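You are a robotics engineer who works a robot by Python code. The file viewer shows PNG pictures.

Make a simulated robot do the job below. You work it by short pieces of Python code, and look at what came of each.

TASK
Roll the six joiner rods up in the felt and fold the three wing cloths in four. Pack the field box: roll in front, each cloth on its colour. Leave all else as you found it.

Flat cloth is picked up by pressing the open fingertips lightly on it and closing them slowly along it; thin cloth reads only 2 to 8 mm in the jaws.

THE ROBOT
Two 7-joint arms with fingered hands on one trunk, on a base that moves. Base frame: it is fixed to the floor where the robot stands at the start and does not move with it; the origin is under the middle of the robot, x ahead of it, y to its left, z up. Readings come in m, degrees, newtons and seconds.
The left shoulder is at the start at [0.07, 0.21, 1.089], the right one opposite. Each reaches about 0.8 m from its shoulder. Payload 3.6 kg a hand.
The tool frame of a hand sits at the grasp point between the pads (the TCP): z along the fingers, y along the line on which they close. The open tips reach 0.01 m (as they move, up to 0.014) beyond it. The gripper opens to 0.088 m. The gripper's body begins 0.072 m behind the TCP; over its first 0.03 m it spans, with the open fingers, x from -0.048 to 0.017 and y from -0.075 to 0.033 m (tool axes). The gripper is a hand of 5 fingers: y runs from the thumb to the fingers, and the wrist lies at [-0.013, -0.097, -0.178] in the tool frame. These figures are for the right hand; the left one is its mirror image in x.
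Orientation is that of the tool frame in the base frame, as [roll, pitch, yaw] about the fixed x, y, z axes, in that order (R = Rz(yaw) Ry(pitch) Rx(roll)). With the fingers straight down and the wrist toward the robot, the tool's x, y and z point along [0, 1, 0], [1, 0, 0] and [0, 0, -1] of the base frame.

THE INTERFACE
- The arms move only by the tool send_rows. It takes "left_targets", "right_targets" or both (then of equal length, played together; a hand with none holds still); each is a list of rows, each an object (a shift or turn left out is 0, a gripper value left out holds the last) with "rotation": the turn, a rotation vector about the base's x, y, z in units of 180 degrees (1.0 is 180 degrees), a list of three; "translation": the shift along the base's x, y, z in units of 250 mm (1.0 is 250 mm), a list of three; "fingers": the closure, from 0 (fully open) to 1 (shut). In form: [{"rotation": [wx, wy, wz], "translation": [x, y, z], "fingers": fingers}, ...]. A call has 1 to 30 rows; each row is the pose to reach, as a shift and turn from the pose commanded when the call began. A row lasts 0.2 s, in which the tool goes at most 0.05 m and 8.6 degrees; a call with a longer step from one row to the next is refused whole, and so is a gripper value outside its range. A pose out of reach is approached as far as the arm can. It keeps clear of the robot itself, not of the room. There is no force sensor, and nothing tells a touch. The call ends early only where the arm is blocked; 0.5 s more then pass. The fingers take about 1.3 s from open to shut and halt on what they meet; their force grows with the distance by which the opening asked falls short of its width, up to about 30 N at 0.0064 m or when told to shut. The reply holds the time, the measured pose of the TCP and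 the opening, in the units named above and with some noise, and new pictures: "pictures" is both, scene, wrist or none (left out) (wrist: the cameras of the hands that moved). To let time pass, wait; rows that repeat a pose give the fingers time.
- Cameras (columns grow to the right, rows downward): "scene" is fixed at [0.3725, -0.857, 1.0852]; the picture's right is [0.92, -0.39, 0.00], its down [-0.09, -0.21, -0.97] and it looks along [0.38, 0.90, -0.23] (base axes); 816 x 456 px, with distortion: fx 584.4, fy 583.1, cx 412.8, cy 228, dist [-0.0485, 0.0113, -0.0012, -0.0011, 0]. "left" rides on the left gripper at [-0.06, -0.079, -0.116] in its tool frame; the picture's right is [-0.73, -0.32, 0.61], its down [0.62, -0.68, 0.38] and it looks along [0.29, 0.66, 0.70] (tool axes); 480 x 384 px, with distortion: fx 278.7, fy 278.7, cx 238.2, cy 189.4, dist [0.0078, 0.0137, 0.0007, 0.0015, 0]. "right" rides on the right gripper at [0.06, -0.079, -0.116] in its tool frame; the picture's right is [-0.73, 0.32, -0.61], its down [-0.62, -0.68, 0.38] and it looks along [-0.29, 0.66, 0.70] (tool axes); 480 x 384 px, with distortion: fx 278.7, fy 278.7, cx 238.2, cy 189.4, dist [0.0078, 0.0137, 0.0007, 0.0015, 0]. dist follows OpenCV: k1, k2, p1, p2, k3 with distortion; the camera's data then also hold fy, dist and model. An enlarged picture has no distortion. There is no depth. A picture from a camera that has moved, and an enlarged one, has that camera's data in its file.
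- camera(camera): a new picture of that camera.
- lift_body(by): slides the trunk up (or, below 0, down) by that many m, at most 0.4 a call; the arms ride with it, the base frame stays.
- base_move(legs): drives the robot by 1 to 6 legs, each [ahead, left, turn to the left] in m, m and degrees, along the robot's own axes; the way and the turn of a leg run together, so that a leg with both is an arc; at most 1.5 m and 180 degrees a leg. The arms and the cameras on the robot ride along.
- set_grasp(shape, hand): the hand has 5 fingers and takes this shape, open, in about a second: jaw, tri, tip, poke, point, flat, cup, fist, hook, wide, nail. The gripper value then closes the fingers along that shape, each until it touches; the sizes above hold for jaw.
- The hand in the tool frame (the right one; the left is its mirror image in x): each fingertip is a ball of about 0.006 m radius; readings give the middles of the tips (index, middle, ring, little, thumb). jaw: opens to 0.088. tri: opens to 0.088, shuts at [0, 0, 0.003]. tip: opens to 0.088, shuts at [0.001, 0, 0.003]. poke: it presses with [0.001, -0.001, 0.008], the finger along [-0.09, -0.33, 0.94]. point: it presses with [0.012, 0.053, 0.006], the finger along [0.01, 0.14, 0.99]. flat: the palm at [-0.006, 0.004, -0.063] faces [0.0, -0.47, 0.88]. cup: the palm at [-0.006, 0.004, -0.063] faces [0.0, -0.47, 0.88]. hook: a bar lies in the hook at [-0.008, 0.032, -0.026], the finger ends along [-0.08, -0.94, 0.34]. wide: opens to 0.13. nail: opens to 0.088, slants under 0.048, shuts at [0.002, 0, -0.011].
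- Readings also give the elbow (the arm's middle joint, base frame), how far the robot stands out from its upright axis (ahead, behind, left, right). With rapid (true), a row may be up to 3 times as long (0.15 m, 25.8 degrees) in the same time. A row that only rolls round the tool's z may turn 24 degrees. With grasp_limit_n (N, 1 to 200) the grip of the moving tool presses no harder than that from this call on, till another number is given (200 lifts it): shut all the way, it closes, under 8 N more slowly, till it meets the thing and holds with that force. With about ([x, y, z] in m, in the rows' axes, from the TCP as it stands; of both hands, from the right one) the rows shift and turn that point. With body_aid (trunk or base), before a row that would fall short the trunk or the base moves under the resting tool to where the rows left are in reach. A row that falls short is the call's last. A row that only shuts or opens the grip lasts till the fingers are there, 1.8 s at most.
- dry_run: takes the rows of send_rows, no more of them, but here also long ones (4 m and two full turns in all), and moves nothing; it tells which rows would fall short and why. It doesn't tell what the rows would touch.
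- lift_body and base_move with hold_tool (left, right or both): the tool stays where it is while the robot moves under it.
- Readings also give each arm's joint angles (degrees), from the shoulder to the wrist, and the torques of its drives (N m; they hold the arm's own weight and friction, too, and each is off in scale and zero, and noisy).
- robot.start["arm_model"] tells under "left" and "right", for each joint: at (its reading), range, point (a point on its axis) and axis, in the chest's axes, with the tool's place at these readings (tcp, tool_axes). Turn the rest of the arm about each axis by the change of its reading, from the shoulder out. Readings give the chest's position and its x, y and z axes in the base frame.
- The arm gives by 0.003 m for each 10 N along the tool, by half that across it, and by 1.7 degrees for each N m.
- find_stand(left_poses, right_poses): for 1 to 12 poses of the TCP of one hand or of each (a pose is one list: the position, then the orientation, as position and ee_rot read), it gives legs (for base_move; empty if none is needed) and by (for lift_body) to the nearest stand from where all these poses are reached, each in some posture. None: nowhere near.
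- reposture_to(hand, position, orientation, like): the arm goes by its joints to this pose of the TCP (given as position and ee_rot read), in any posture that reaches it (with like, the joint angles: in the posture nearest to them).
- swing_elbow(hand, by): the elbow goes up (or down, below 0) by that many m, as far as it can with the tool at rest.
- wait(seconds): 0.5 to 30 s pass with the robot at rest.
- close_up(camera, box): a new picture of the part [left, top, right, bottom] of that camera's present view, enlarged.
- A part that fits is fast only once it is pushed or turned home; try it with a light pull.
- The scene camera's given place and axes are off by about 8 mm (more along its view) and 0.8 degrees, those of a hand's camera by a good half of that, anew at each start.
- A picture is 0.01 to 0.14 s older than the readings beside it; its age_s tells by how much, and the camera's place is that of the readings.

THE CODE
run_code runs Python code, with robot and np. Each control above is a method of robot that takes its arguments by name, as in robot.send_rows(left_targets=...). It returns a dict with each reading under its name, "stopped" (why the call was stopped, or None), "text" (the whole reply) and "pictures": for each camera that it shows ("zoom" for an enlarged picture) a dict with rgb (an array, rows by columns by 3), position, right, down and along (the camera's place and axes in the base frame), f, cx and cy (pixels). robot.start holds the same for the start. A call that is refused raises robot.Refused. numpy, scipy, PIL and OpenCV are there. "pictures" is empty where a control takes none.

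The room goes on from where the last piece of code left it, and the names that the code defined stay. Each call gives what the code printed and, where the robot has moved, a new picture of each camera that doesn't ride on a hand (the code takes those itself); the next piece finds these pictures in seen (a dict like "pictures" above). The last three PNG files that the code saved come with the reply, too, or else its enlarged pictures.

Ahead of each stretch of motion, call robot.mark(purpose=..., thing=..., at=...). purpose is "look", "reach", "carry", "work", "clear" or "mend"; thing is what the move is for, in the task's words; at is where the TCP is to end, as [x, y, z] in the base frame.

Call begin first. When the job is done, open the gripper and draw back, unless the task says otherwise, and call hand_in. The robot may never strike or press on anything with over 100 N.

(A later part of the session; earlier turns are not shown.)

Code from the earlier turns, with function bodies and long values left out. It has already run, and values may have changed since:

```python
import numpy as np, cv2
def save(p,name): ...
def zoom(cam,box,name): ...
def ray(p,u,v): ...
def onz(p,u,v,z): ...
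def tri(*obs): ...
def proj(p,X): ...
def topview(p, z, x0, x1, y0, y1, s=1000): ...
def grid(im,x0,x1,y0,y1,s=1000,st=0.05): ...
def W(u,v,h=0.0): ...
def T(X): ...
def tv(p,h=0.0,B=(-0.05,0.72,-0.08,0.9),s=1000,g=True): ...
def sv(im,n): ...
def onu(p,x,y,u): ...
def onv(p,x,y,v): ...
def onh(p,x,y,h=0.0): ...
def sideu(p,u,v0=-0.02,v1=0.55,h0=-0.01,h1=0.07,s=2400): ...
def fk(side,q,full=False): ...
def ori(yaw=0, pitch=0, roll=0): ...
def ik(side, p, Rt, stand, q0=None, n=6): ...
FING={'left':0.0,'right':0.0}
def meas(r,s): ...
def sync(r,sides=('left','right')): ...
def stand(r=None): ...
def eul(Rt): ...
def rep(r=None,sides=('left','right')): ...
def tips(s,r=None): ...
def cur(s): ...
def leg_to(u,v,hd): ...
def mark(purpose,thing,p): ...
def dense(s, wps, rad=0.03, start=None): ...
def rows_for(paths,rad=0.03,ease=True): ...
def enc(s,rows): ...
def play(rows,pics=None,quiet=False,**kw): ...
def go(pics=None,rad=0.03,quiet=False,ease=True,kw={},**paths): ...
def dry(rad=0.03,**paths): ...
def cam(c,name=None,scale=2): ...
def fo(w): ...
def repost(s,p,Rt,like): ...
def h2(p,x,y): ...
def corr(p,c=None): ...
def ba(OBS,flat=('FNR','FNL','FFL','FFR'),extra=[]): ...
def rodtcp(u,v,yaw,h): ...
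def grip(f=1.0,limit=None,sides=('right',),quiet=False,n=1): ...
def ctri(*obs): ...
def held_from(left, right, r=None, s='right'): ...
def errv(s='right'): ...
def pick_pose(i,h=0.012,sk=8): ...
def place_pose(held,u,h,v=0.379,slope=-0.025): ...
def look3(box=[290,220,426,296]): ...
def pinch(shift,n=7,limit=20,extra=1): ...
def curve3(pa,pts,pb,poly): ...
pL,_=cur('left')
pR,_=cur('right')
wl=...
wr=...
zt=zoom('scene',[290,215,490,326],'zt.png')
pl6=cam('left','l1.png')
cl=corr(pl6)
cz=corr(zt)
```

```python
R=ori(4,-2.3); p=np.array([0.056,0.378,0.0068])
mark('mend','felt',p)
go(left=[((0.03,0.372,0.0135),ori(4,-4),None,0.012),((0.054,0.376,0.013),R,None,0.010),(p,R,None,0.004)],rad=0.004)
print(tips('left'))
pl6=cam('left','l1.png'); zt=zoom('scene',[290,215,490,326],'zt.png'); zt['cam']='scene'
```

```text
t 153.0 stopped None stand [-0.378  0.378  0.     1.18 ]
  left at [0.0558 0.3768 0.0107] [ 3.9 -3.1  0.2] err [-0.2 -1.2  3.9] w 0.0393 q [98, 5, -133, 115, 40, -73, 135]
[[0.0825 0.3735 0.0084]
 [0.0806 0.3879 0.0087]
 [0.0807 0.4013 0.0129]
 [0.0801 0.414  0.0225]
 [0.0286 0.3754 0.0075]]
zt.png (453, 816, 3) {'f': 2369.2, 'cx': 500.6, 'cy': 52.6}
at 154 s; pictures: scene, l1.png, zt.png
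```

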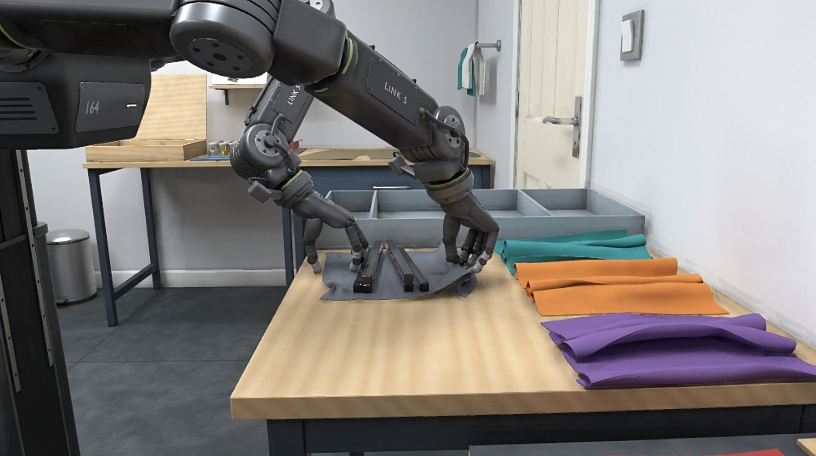

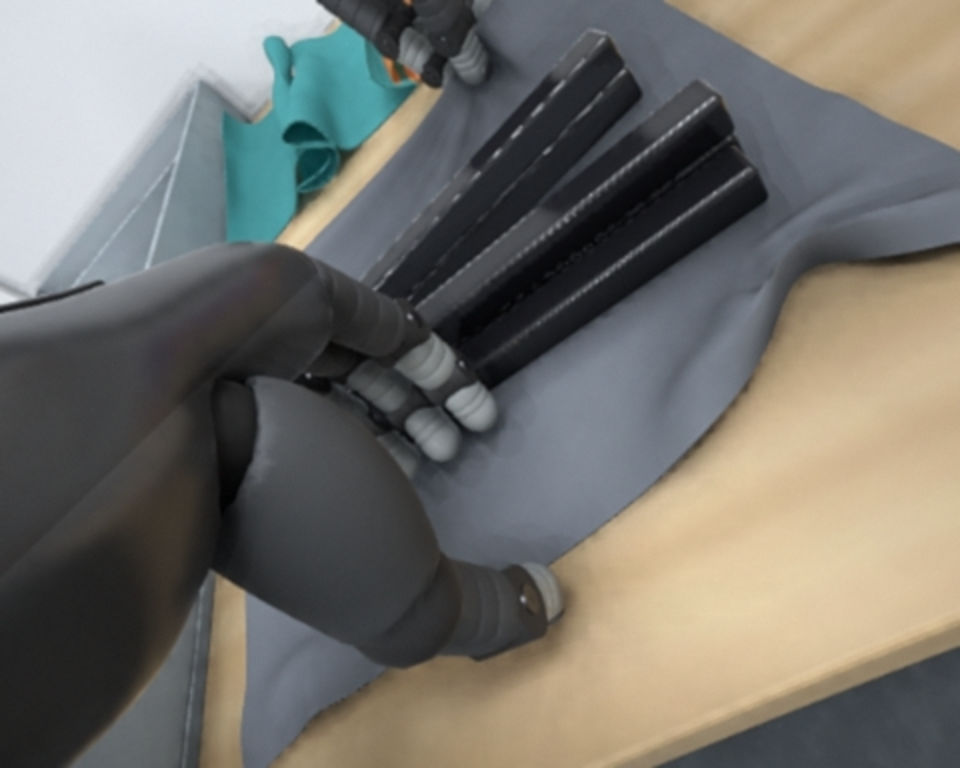

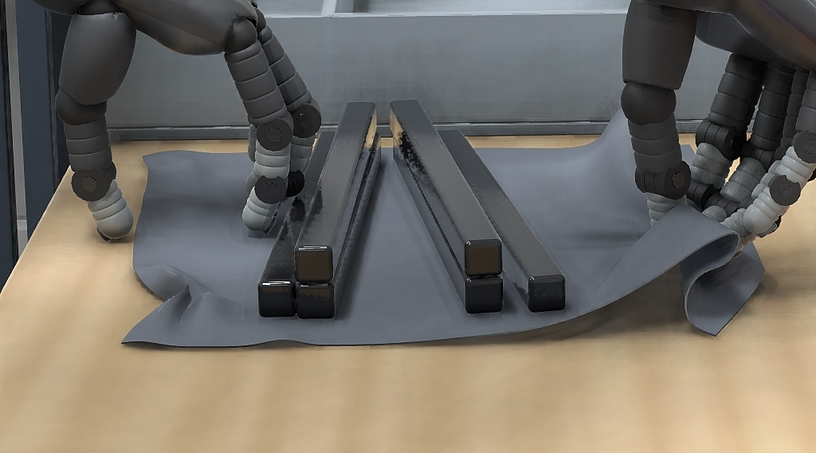

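```python
p,R=cur('left'); f0=FING['left']; n=10; y=R[:,1]*[1,1,0]
rows={'left':[(p+y*0.016*(i+1)/n+[0,0,0.001*(i+1)/n],R,f0+(1-f0)*(i+1)/n) for i in range(n)]}; rows['left']+=[rows['left'][-1]]
mark('work','felt',p+y*0.016)
r=play(rows,grasp_limit_n=20); print(tips('left'))
pl6=cam('left','l1.png'); zt=zoom('scene',[290,215,490,326],'zt.png'); zt['cam']='scene'
```

```text
t 156.5 stopped None stand [-0.378  0.378  0.     1.181]
  left at [0.0724 0.379  0.0097] [ 3.8 -2.7  0.1] err [ 0.5 -0.1  1.9] w 0.0027 q [96, 8, -131, 112, 40, -72, 130]
[[0.082  0.3747 0.0073]
 [0.0769 0.3884 0.0079]
 [0.0747 0.4019 0.0105]
 [0.0754 0.4158 0.0201]
 [0.0744 0.378  0.0113]]
zt.png (453, 816, 3) {'f': 2369.2, 'cx': 500.6, 'cy': 52.6}
at 157 s; pictures: scene, l1.png, zt.png
```

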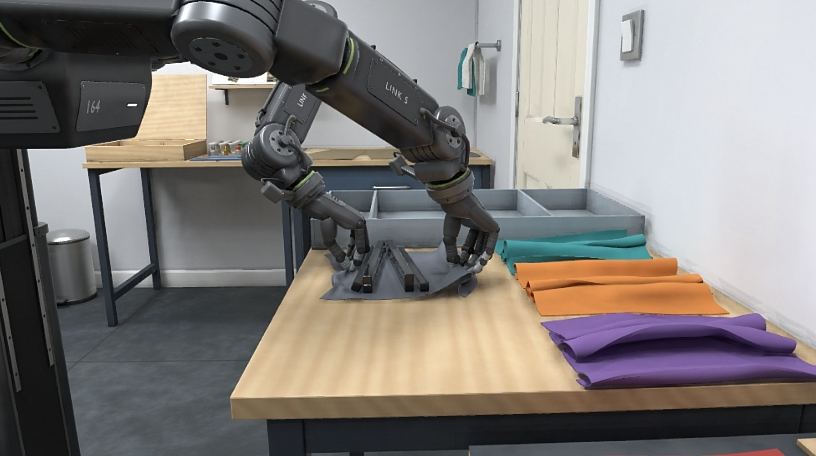

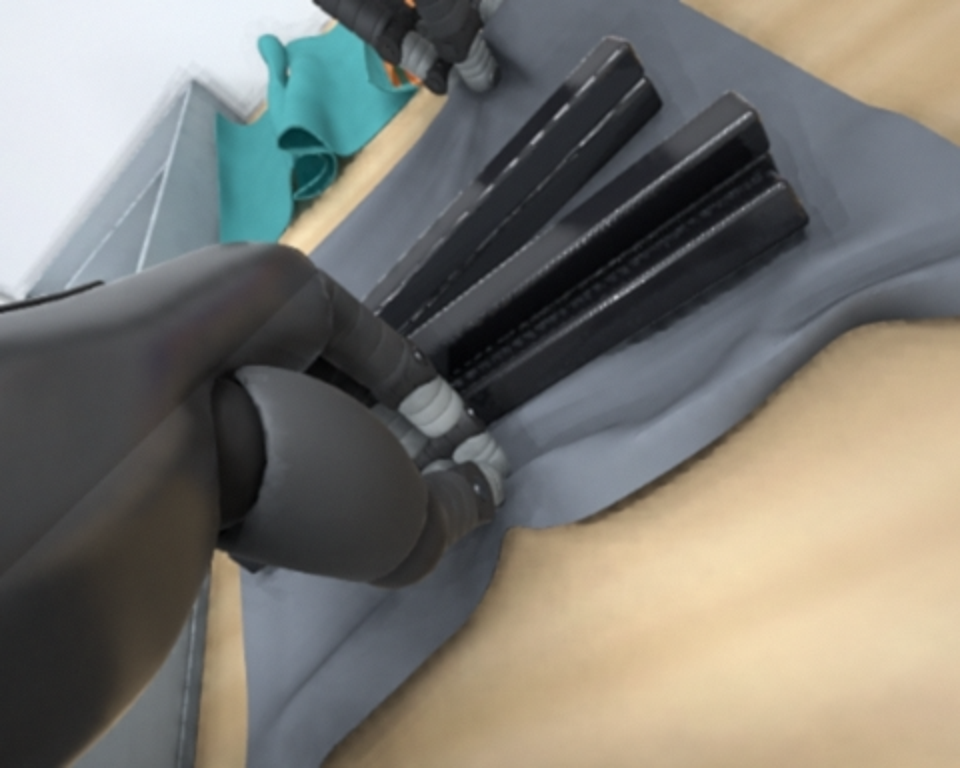

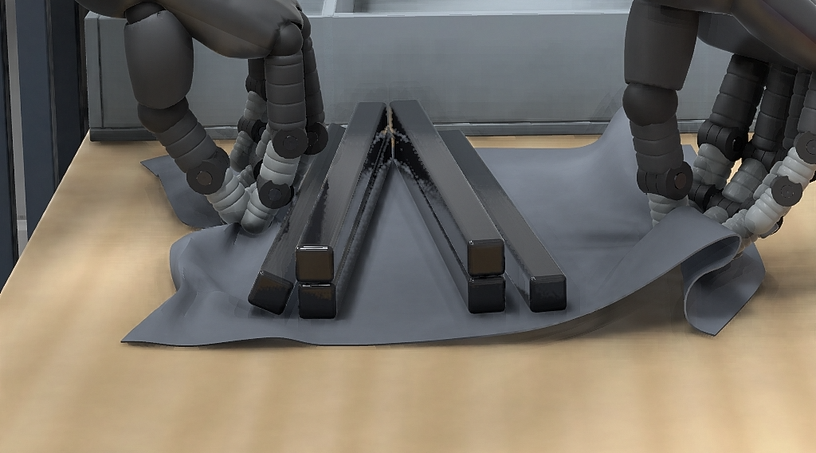

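```python
mark('work','felt',(0.09,0.378,0.048))
go(left=[((0.072,0.378,0.028),ori(2,-2),None,0.008),((0.086,0.378,0.046),ori(-3,0),None,0.008)],
   right=[((0.232,0.32,0.032),ori(28,8),None,0.008),((0.218,0.32,0.044),ori(24,4),None,0.008)],rad=0.01)
pr6,pl6,zt=look3([290,205,490,316])
```

```text
t 158.8 stopped None stand [-0.378  0.378  0.     1.18 ]
  left at [0.086  0.3763 0.0458] [-3.  -0.2  0.3] err [-0.  -1.7 -0.2] w 0.0026 q [100, 13, -126, 114, 44, -67, 117]
  right at [0.2176 0.3201 0.0446] [23.8  4.2 -0.1] err [-0.4  0.1  0.6] w 0.0 q [96, 22, -124, 85, 67, -36, 57]
zt.png (453, 816, 3) {'f': 2370.9, 'cx': 500.7, 'cy': 93.5}
at 159 s; pictures: scene, r1.png, l1.png, zt.png
```

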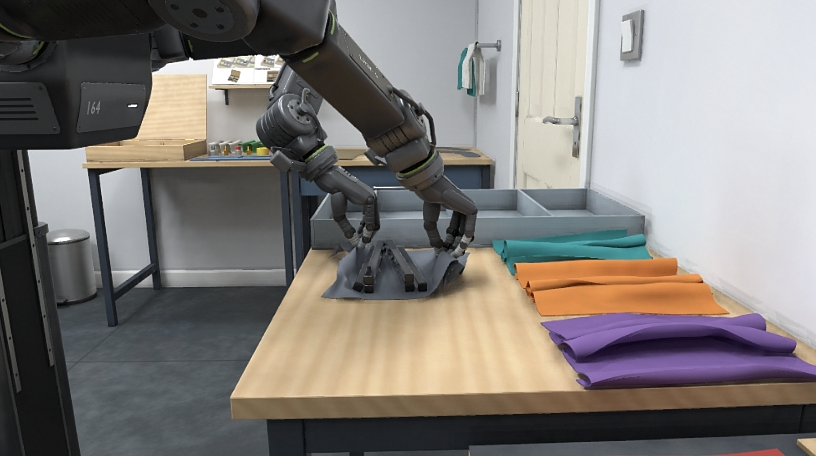

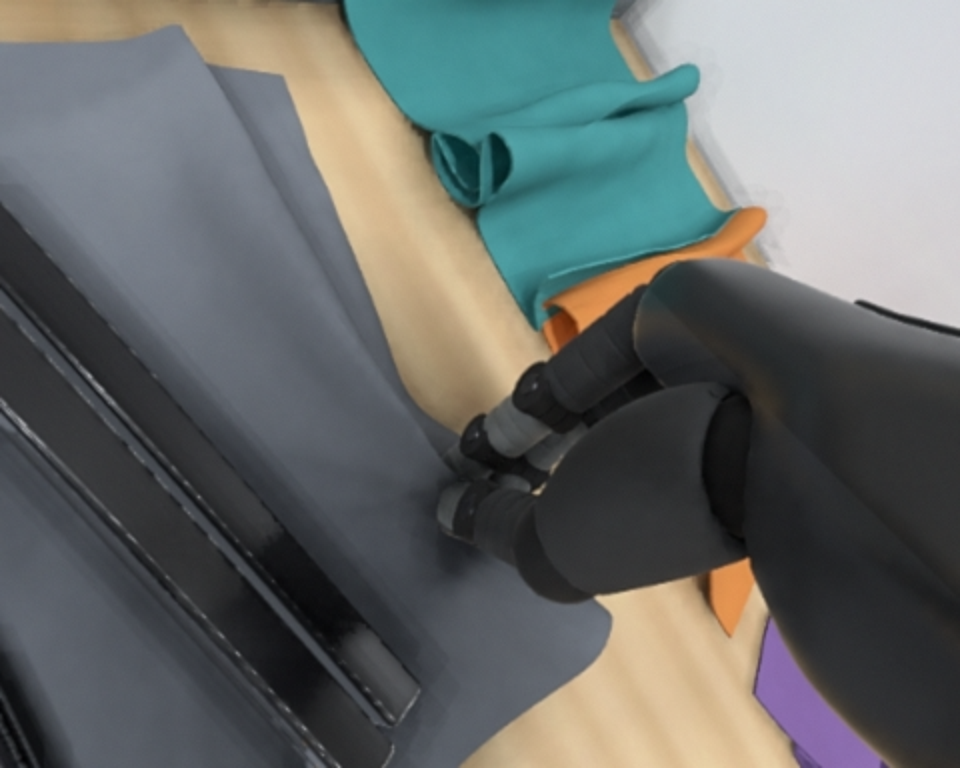

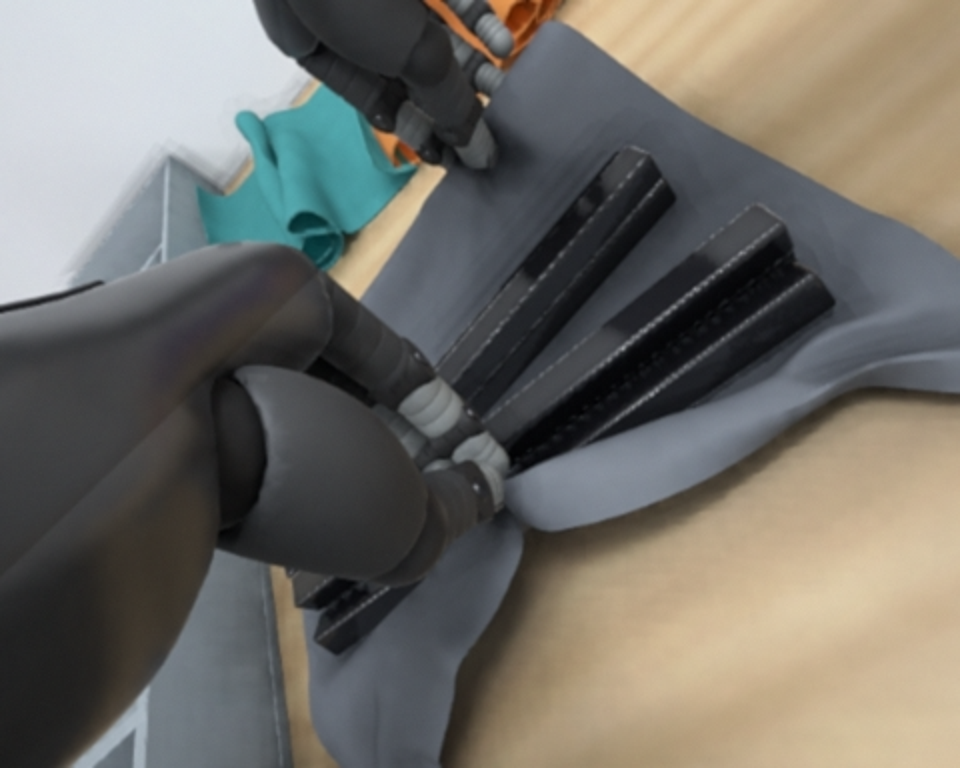

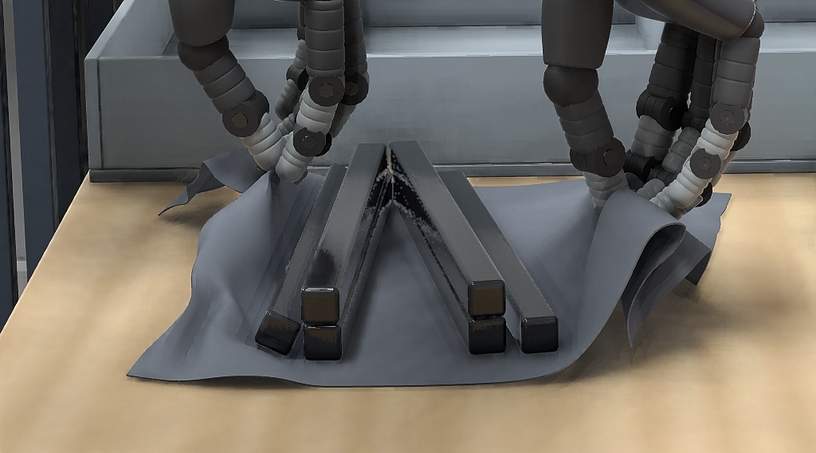

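```python
mark('mend','felt',(0.025,0.378,0.02))
wl=[((0.066,0.378,0.046),ori(-3,0),None,0.01),((0.042,0.378,0.036),ori(-3,0),None,0.01),((0.022,0.378,0.018),ori(-3,-2),None,0.01)]
wr=[((0.190,0.32,0.052),ori(24,4),None,0.012),((0.163,0.32,0.055),ori(24,4),None,0.012),((0.150,0.32,0.056),ori(24,4),None,0.012)]
dry(left=wl,right=wr)
go(left=wl,right=wr,rad=0.01)
pr6,pl6,zt=look3([270,205,470,316])
```

```text
9 rows: every row is in reach
left fingertips at the last pose, as now bent (base frame): [[0.572, -0.023, 0.836], [0.573, -0.012, 0.837], [0.576, 0.002, 0.839], [0.583, 0.013, 0.849], [0.567, -0.018, 0.84]]
right fingertips at the last pose, as now bent (base frame): [[0.666, -0.11, 0.872], [0.662, -0.123, 0.874], [0.66, -0.14, 0.877], [0.663, -0.153, 0.887], [0.656, -0.114, 0.876]]
t 161.2 stopped None stand [-0.378  0.378  0.     1.184]
  left at [0.0213 0.3771 0.0173] [-2.9 -1.8  0.4] err [-0.7 -0.9 -0.7] w 0.0026 q [93, 10, -129, 122, 34, -78, 129]
  right at [0.1498 0.3208 0.0553] [24.1  4.3 -0.1] err [-0.2  0.8 -0.7] w 0.0 q [99, 28, -124, 104, 54, -43, 73]
zt.png (453, 816, 3) {'f': 2369.2, 'cx': 582.0, 'cy': 93.5}
at 161 s; pictures: scene, r1.png, l1.png, zt.png
```

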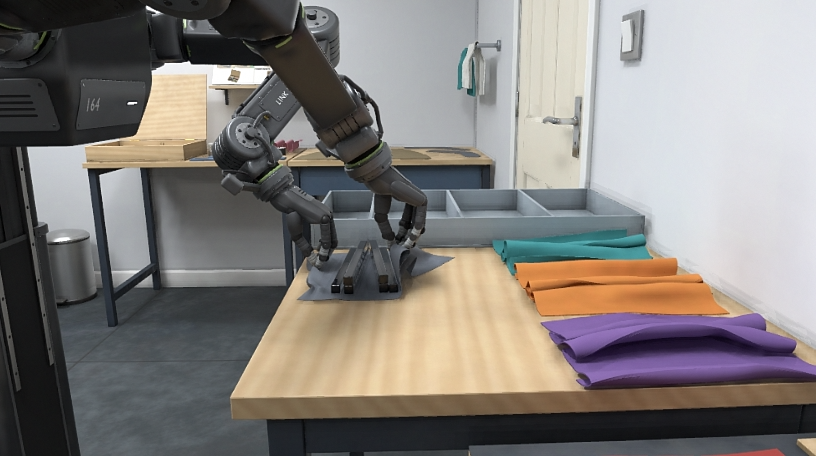

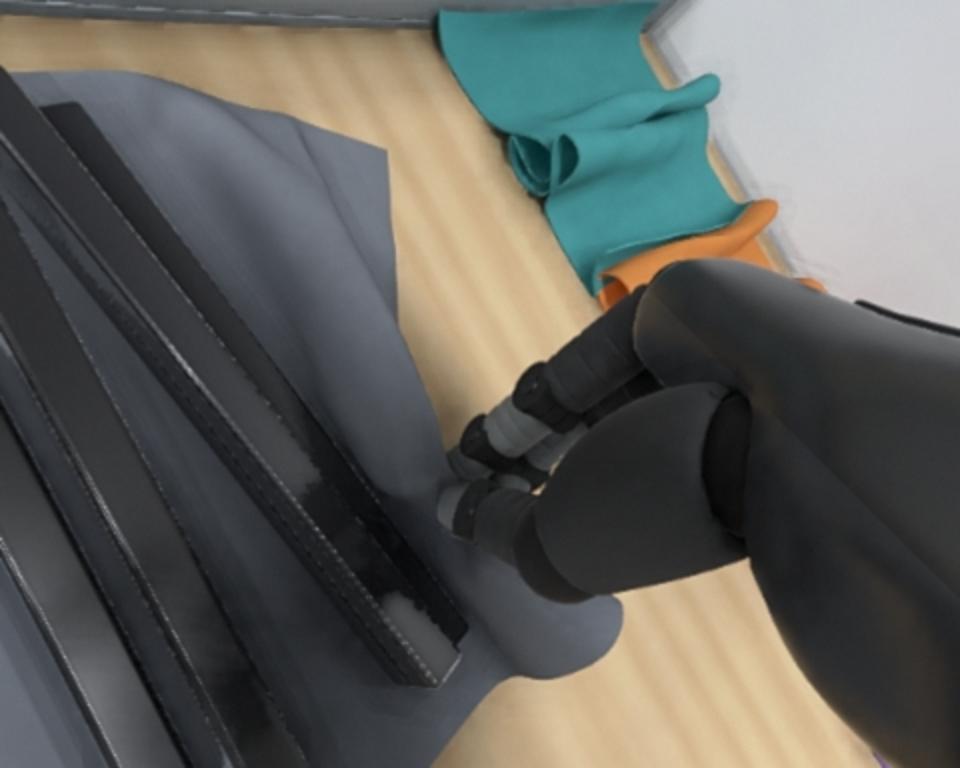

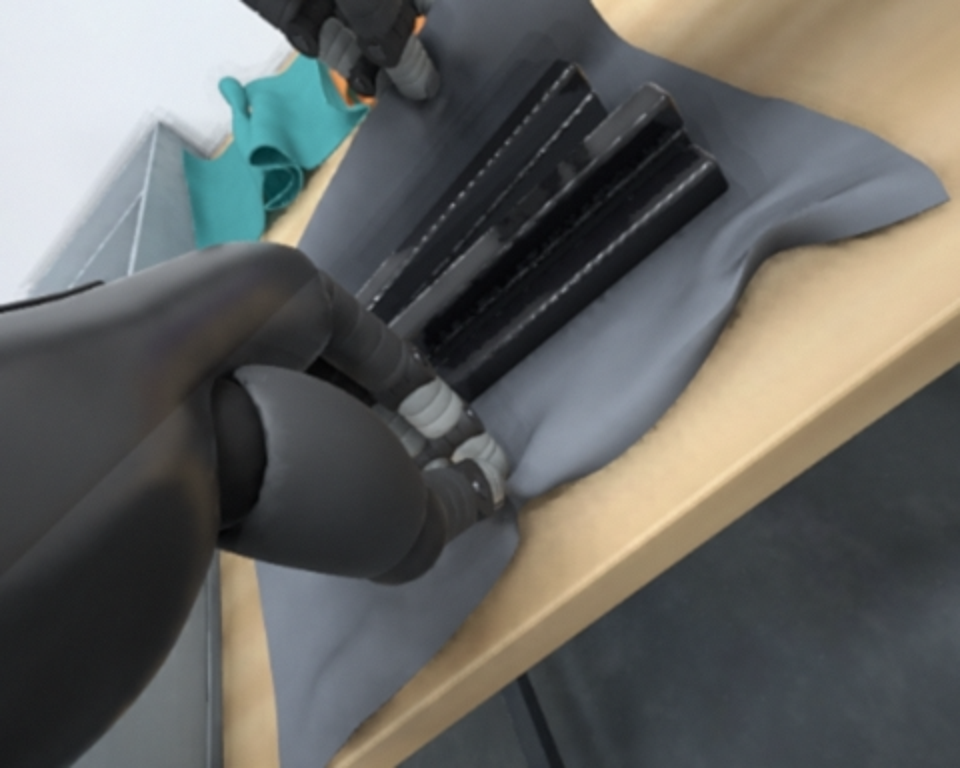

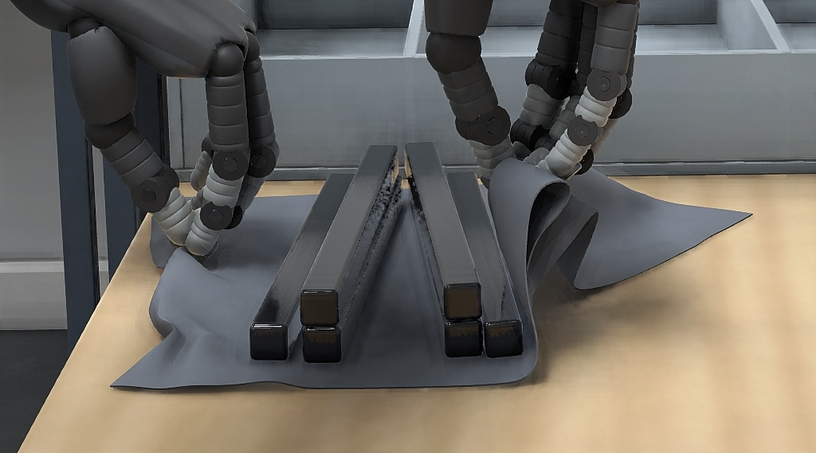

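```python
mark('work','felt',(0.128,0.378,0.07))
wl=[((0.045,0.378,0.05),ori(-6,0),None,0.013),((0.088,0.376,0.069),ori(-12,5),None,0.012),((0.128,0.374,0.068),ori(-20,12),None,0.01)]
wr=[((0.178,0.32,0.048),ori(26,8),None,0.012),((0.198,0.32,0.032),ori(30,14),None,0.012),((0.205,0.32,0.026),ori(32,16),None,0.012)]
dry(left=wl,right=wr)
go(left=wl,right=wr,rad=0.015)
pr6,pl6,zt=look3([290,200,490,311])
```

```text
12 rows: every row is in reach
left fingertips at the last pose, as now bent (base frame): [[0.667, -0.067, 0.884], [0.671, -0.057, 0.886], [0.678, -0.045, 0.888], [0.69, -0.038, 0.898], [0.664, -0.062, 0.889]]
right fingertips at the last pose, as now bent (base frame): [[0.715, -0.13, 0.841], [0.714, -0.144, 0.844], [0.715, -0.161, 0.847], [0.722, -0.173, 0.856], [0.707, -0.136, 0.847]]
t 164.0 stopped None stand [-0.378  0.378  0.     1.182]
  left at [0.1272 0.373  0.0688] [-20.   11.8  -0.3] err [-0.8 -1.   0.8] w 0.0026 q [105, 14, -126, 99, 71, -46, 76]
  right at [0.2052 0.3211 0.0254] [31.9 16.  -0.1] err [ 0.2  1.1 -0.6] w 0.0 q [93, 17, -122, 75, 91, -42, 29]
zt.png (453, 816, 3) {'f': 2370.9, 'cx': 500.7, 'cy': 113.9}
at 166 s; pictures: scene, r1.png, l1.png, zt.png
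```

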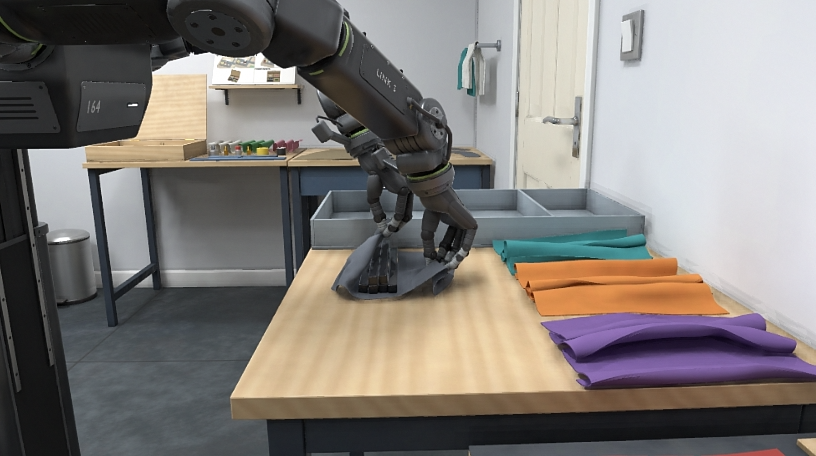

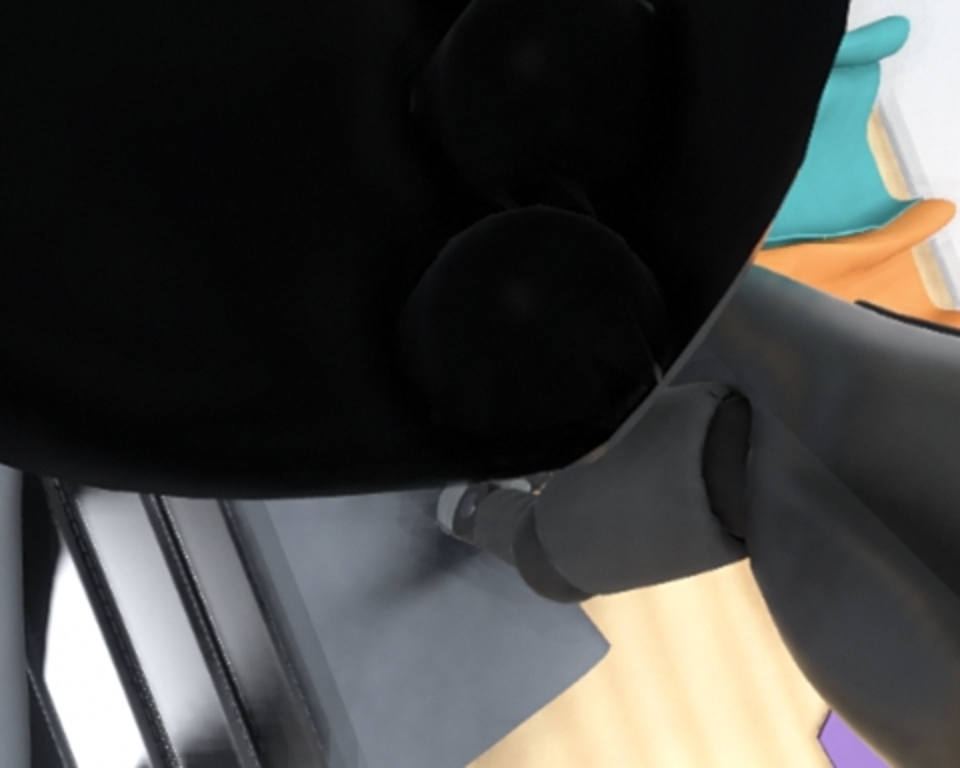

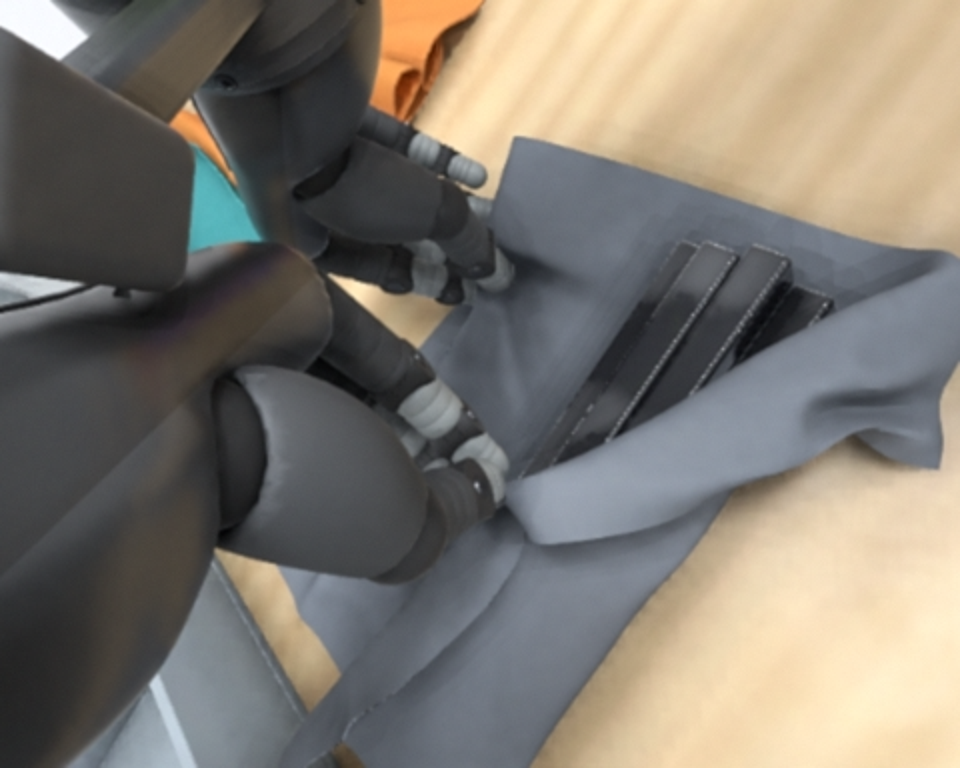

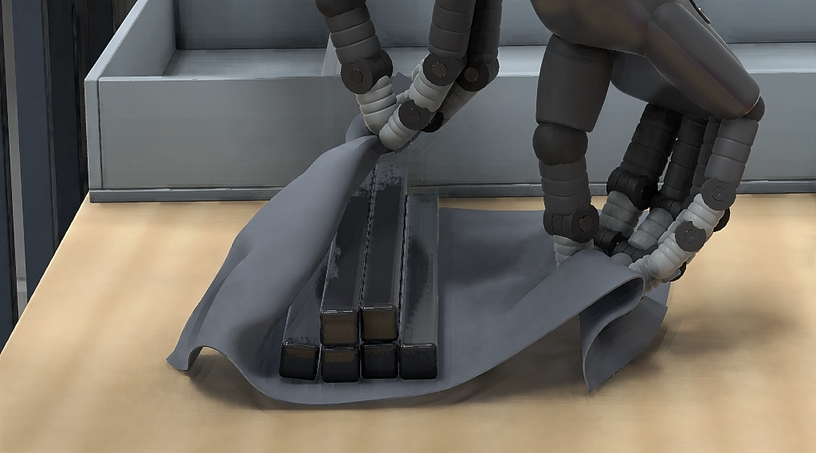

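```python
zu=zoom('scene',[290,200,490,311],'zu.png'); zu['cam']='scene'
cz=corr(zt); cl=corr(pl6)
print('corner',ctri((zt,167,361),h2(pl6,940,468)))
for o in curve3(pl6,[(900,458),(855,437),(800,462),(730,488),(640,525),(560,543)],zt,(np.array([(167,361),(190,318),(215,280),(235,245),(270,200),(330,150),(365,137)])+0.25)*2): print(o)
print('pile',onv(cz,279,372,0.277),onv(cz,437,372,0.279),onv(cz,439,195,0.478), ctri((zt,437,345),h2(pl6,683,240)), ctri((zt,283,343),h2(pl6,829,297)))
print('felt right edge',[onh(cl,x/2,y/2,0.003) for x,y in((700,183),(800,215),(880,243))])
```

```text
zu.png (453, 816, 3) {'f': 2370.9, 'cx': 500.7, 'cy': 113.9}
corner (array([5.490e-02, 3.032e-01, 2.000e-04]), [0.0009, 0.0009])
(array([0.0621, 0.3072, 0.0112]), np.float64(0.0))
(array([0.0719, 0.31  , 0.0264]), np.float64(0.4))
(array([0.0775, 0.3229, 0.034 ]), np.float64(0.2))
(array([0.0856, 0.3378, 0.0421]), np.float64(0.5))
(array([0.0964, 0.3581, 0.0491]), np.float64(0.3))
(array([0.1085, 0.3737, 0.0559]), np.float64(0.5))
pile [0.0962 0.277  0.0048] [0.1488 0.279  0.0035] [0.1489 0.478  0.0118] (array([0.1483, 0.276 , 0.0137]), [0.0007, 0.0007]) (array([0.0981, 0.2763, 0.0152]), [0.0003, 0.0003])
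felt right edge [array([0.1595, 0.2513, 0.003 ]), array([0.1227, 0.2512, 0.003 ]), array([0.0981, 0.2519, 0.003 ])]
at 166 s; pictures: zu.png
```

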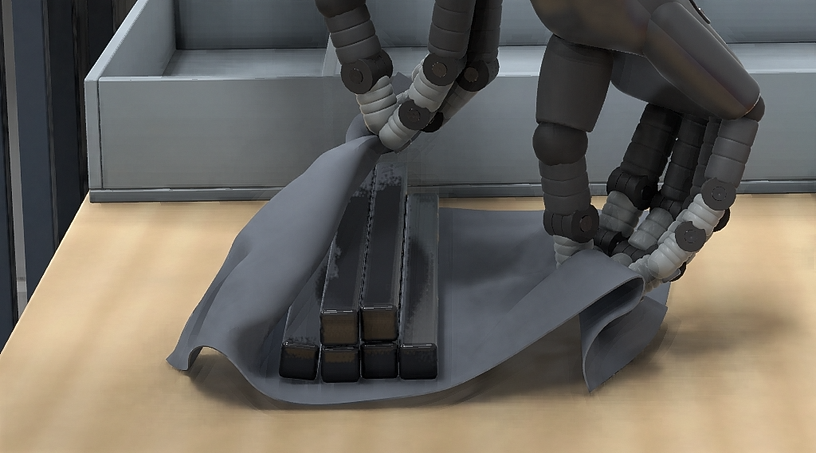

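```python
SPH=[((0.064,-0.089,-0.127),0.027),((0.03,-0.075,-0.13),0.016),((-0.013,-0.064,-0.134),0.038),((-0.013,-0.097,-0.178),0.047),((-0.013,-0.03,-0.09),0.034),((-0.013,0.012,-0.066),0.033),((-0.013,0.022,-0.03),0.026),((0,-0.033,-0.05),0.015),((0,-0.012,-0.012),0.012)]
def spheres(s,p,R):
    m=np.array([-1,1,1]) if s=='left' else np.ones(3)
    return np.array([p+R@(np.array(c)*m) for c,r in SPH]),np.array([r for c,r in SPH])
def clear(pl_,Rl_,pr_,Rr_):
    A,ra=spheres('left',np.array(pl_),Rl_);B,rb=spheres('right',np.array(pr_),Rr_)
    D=np.linalg.norm(A[:,None]-B[None],axis=2)-ra[:,None]-rb[None]
    return round(D.min(),3),np.unravel_index(D.argmin(),D.shape)
def pathclear(rad=0.03,**paths):
    rows=rows_for(paths,rad); n=len(next(iter(rows.values())))
    g=lambda s,i: rows[s][i][:2] if s in rows else cur(s)
    return [float(clear(*g('left',i),*g('right',i))[0]) for i in range(n)]
print(clear(*cur('left'),*cur('right')))
wl=[((0.138,0.376,0.064),ori(-20,12,-12),None,0.008),((0.152,0.378,0.05),ori(-18,18,-14),None,0.008),((0.160,0.379,0.036),ori(-16,20,-14),None,0.008)]
wr=[((0.205,0.32,0.028),ori(28,14,18),None,0.008),((0.205,0.32,0.028),ori(26,14,22),None,0.008),(None,None,None)]
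print(pathclear(0.01,left=wl,right=wr)); dry(left=wl,right=wr)
```

```text
(np.float64(-0.017), (np.int64(4), np.int64(0)))
[-0.006, 0.017, 0.04, 0.034, 0.026, 0.019, 0.013, 0.01]
8 rows: every row is in reach
left fingertips at the last pose, as now bent (base frame): [[0.698, -0.074, 0.851], [0.701, -0.064, 0.851], [0.707, -0.05, 0.851], [0.719, -0.041, 0.856], [0.696, -0.069, 0.856]]
right fingertips at the last pose, as now bent (base frame): [[0.716, -0.129, 0.846], [0.713, -0.142, 0.844], [0.71, -0.159, 0.841], [0.714, -0.175, 0.845], [0.707, -0.135, 0.85]]
at 166 s; pictures: scene
```

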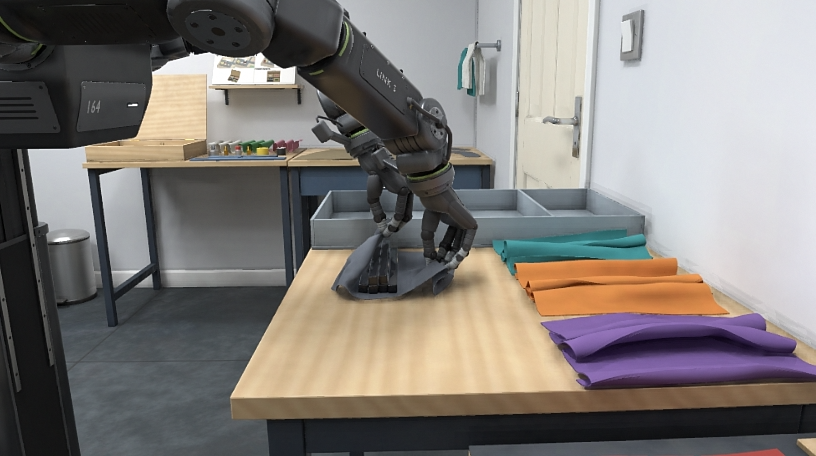

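```python
mark('work','felt',(0.160,0.379,0.036))
go(left=wl,right=wr,rad=0.01)
pr6,pl6,zt=look3([290,200,490,311])
```

```text
t 167.7 stopped None stand [-0.378  0.378  0.     1.181]
  left at [0.1606 0.3788 0.0355] [-16.1  19.6 -13.8] err [ 0.6 -0.2 -0.5] w 0.0026 q [95, 17, -122, 83, 92, -40, 58]
  right at [0.2057 0.3202 0.0279] [25.8 14.1 22. ] err [ 0.7  0.2 -0.1] w 0.0 q [85, 26, -111, 72, 106, -38, 21]
zt.png (453, 816, 3) {'f': 2370.9, 'cx': 500.7, 'cy': 113.9}
at 168 s; pictures: scene, r1.png, l1.png, zt.png
```

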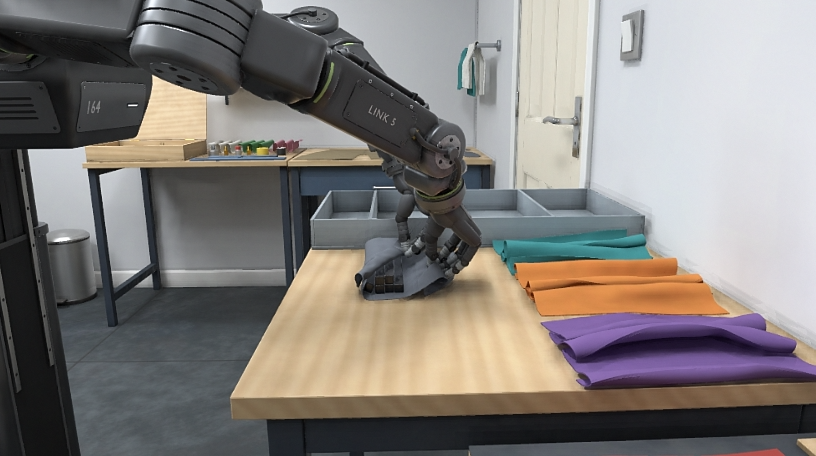

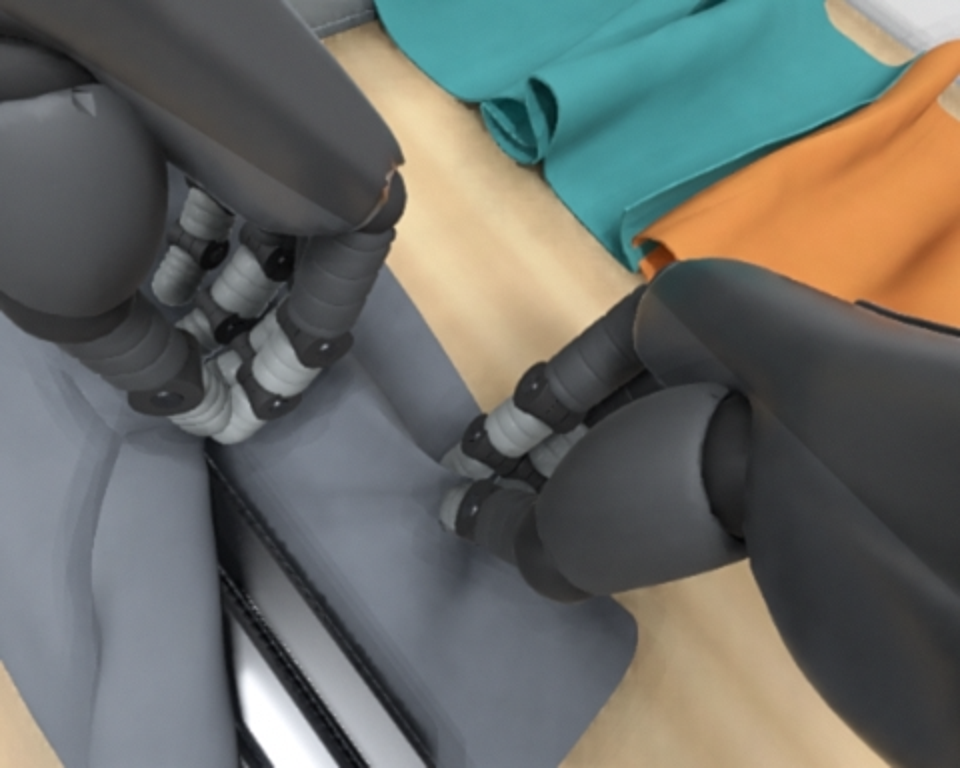

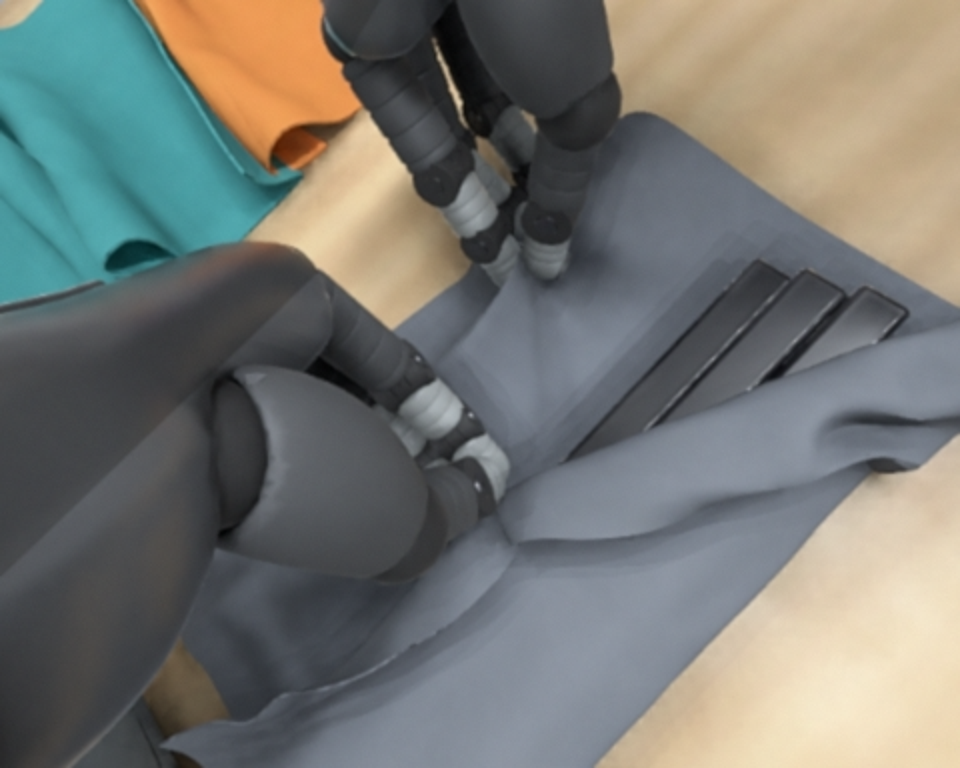

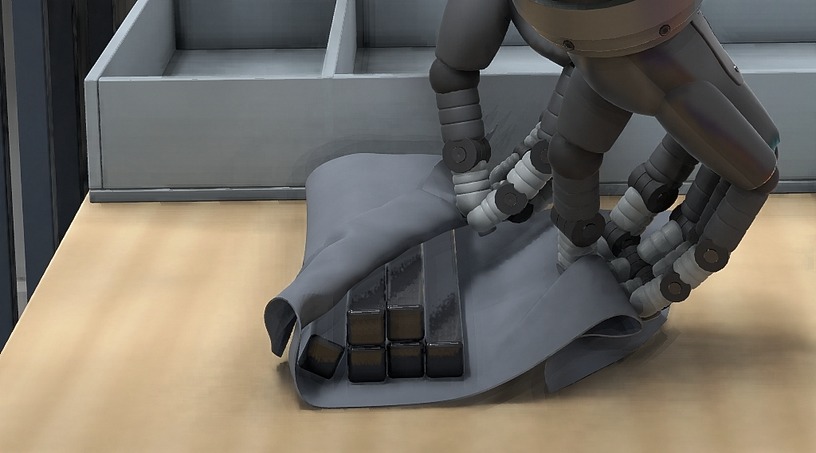

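```python
wr=[((0.192,0.318,0.05),ori(24,2,22),None,0.012),((0.184,0.316,0.064),ori(22,-10,22),None,0.01)]
print(pathclear(0.01,right=wr))
mark('work','felt',(0.19,0.316,0.03))
go(right=wr,rad=0.01)
pr6,pl6,zt=look3([330,200,530,311])
```

```text
[0.007, 0.007, 0.013, 0.024, 0.031]
t 169.3 stopped None stand [-0.378  0.378  0.     1.182]
  right at [0.1846 0.3157 0.0636] [22.  -9.8 22. ] err [ 0.6 -0.3 -0.4] w 0.0 q [84, 42, -110, 99, 45, -21, 72]
zt.png (453, 816, 3) {'f': 2369.2, 'cx': 337.5, 'cy': 113.9}
at 170 s; pictures: scene, r1.png, l1.png, zt.png
```

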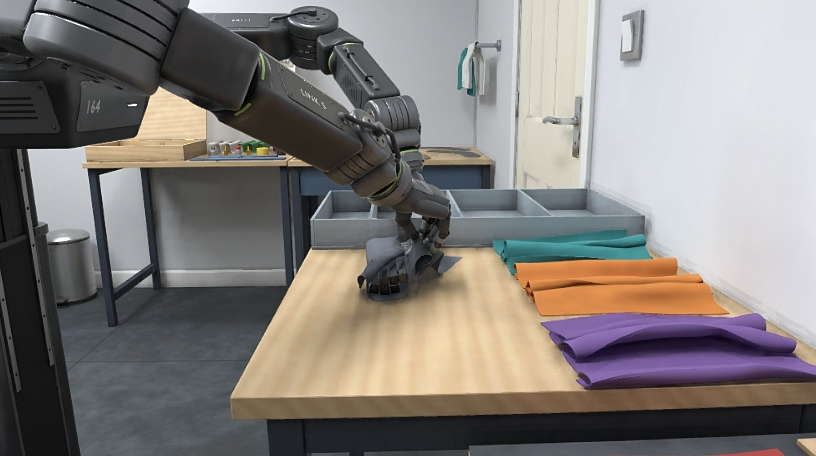

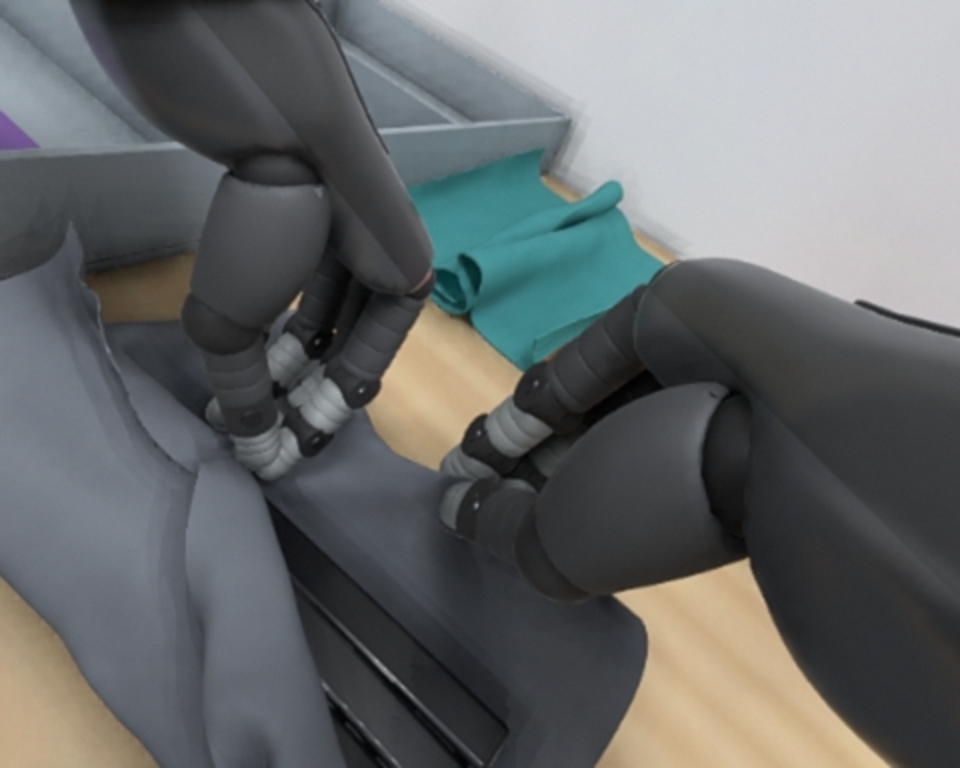

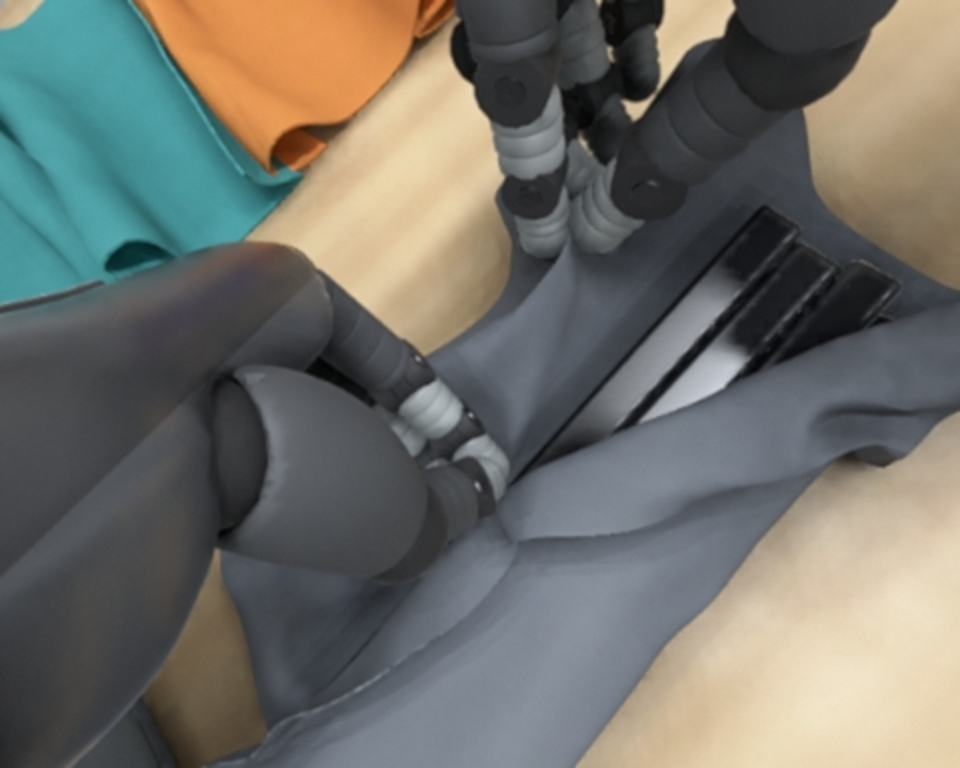

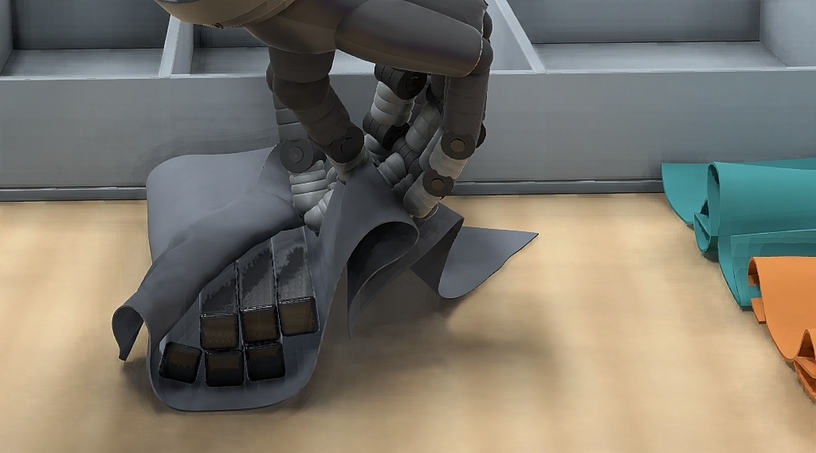

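```python
mark('clear','felt',(0.085,0.285,0.075))
wr=[((0.196,0.314,0.062),ori(20,-14,18),fo(0.02),0.012),((0.205,0.312,0.064),ori(20,-14,16),fo(0.04),0.012),((0.19,0.295,0.092),ori(18,-10,12),fo(0.045),0.025),((0.085,0.28,0.08),ori(20,-10,8),None,0.035)]
print(pathclear(0.015,right=wr))
go(right=wr,rad=0.015)
pr6,pl6,zt=look3([320,200,520,311])
```

```text
[0.029, 0.026, 0.022, 0.02, 0.023, 0.045, 0.048, 0.05, 0.055]
t 172.8 stopped None stand [-0.378  0.378  0.     1.181]
  right at [0.0828 0.2805 0.0777] [ 20.1 -10.1   8. ] err [-2.2  0.5 -2.3] w 0.0441 q [81, 54, -107, 129, 23, -51, 84]
zt.png (453, 816, 3) {'f': 2370.9, 'cx': 378.1, 'cy': 113.9}
at 173 s; pictures: scene, r1.png, l1.png, zt.png
```

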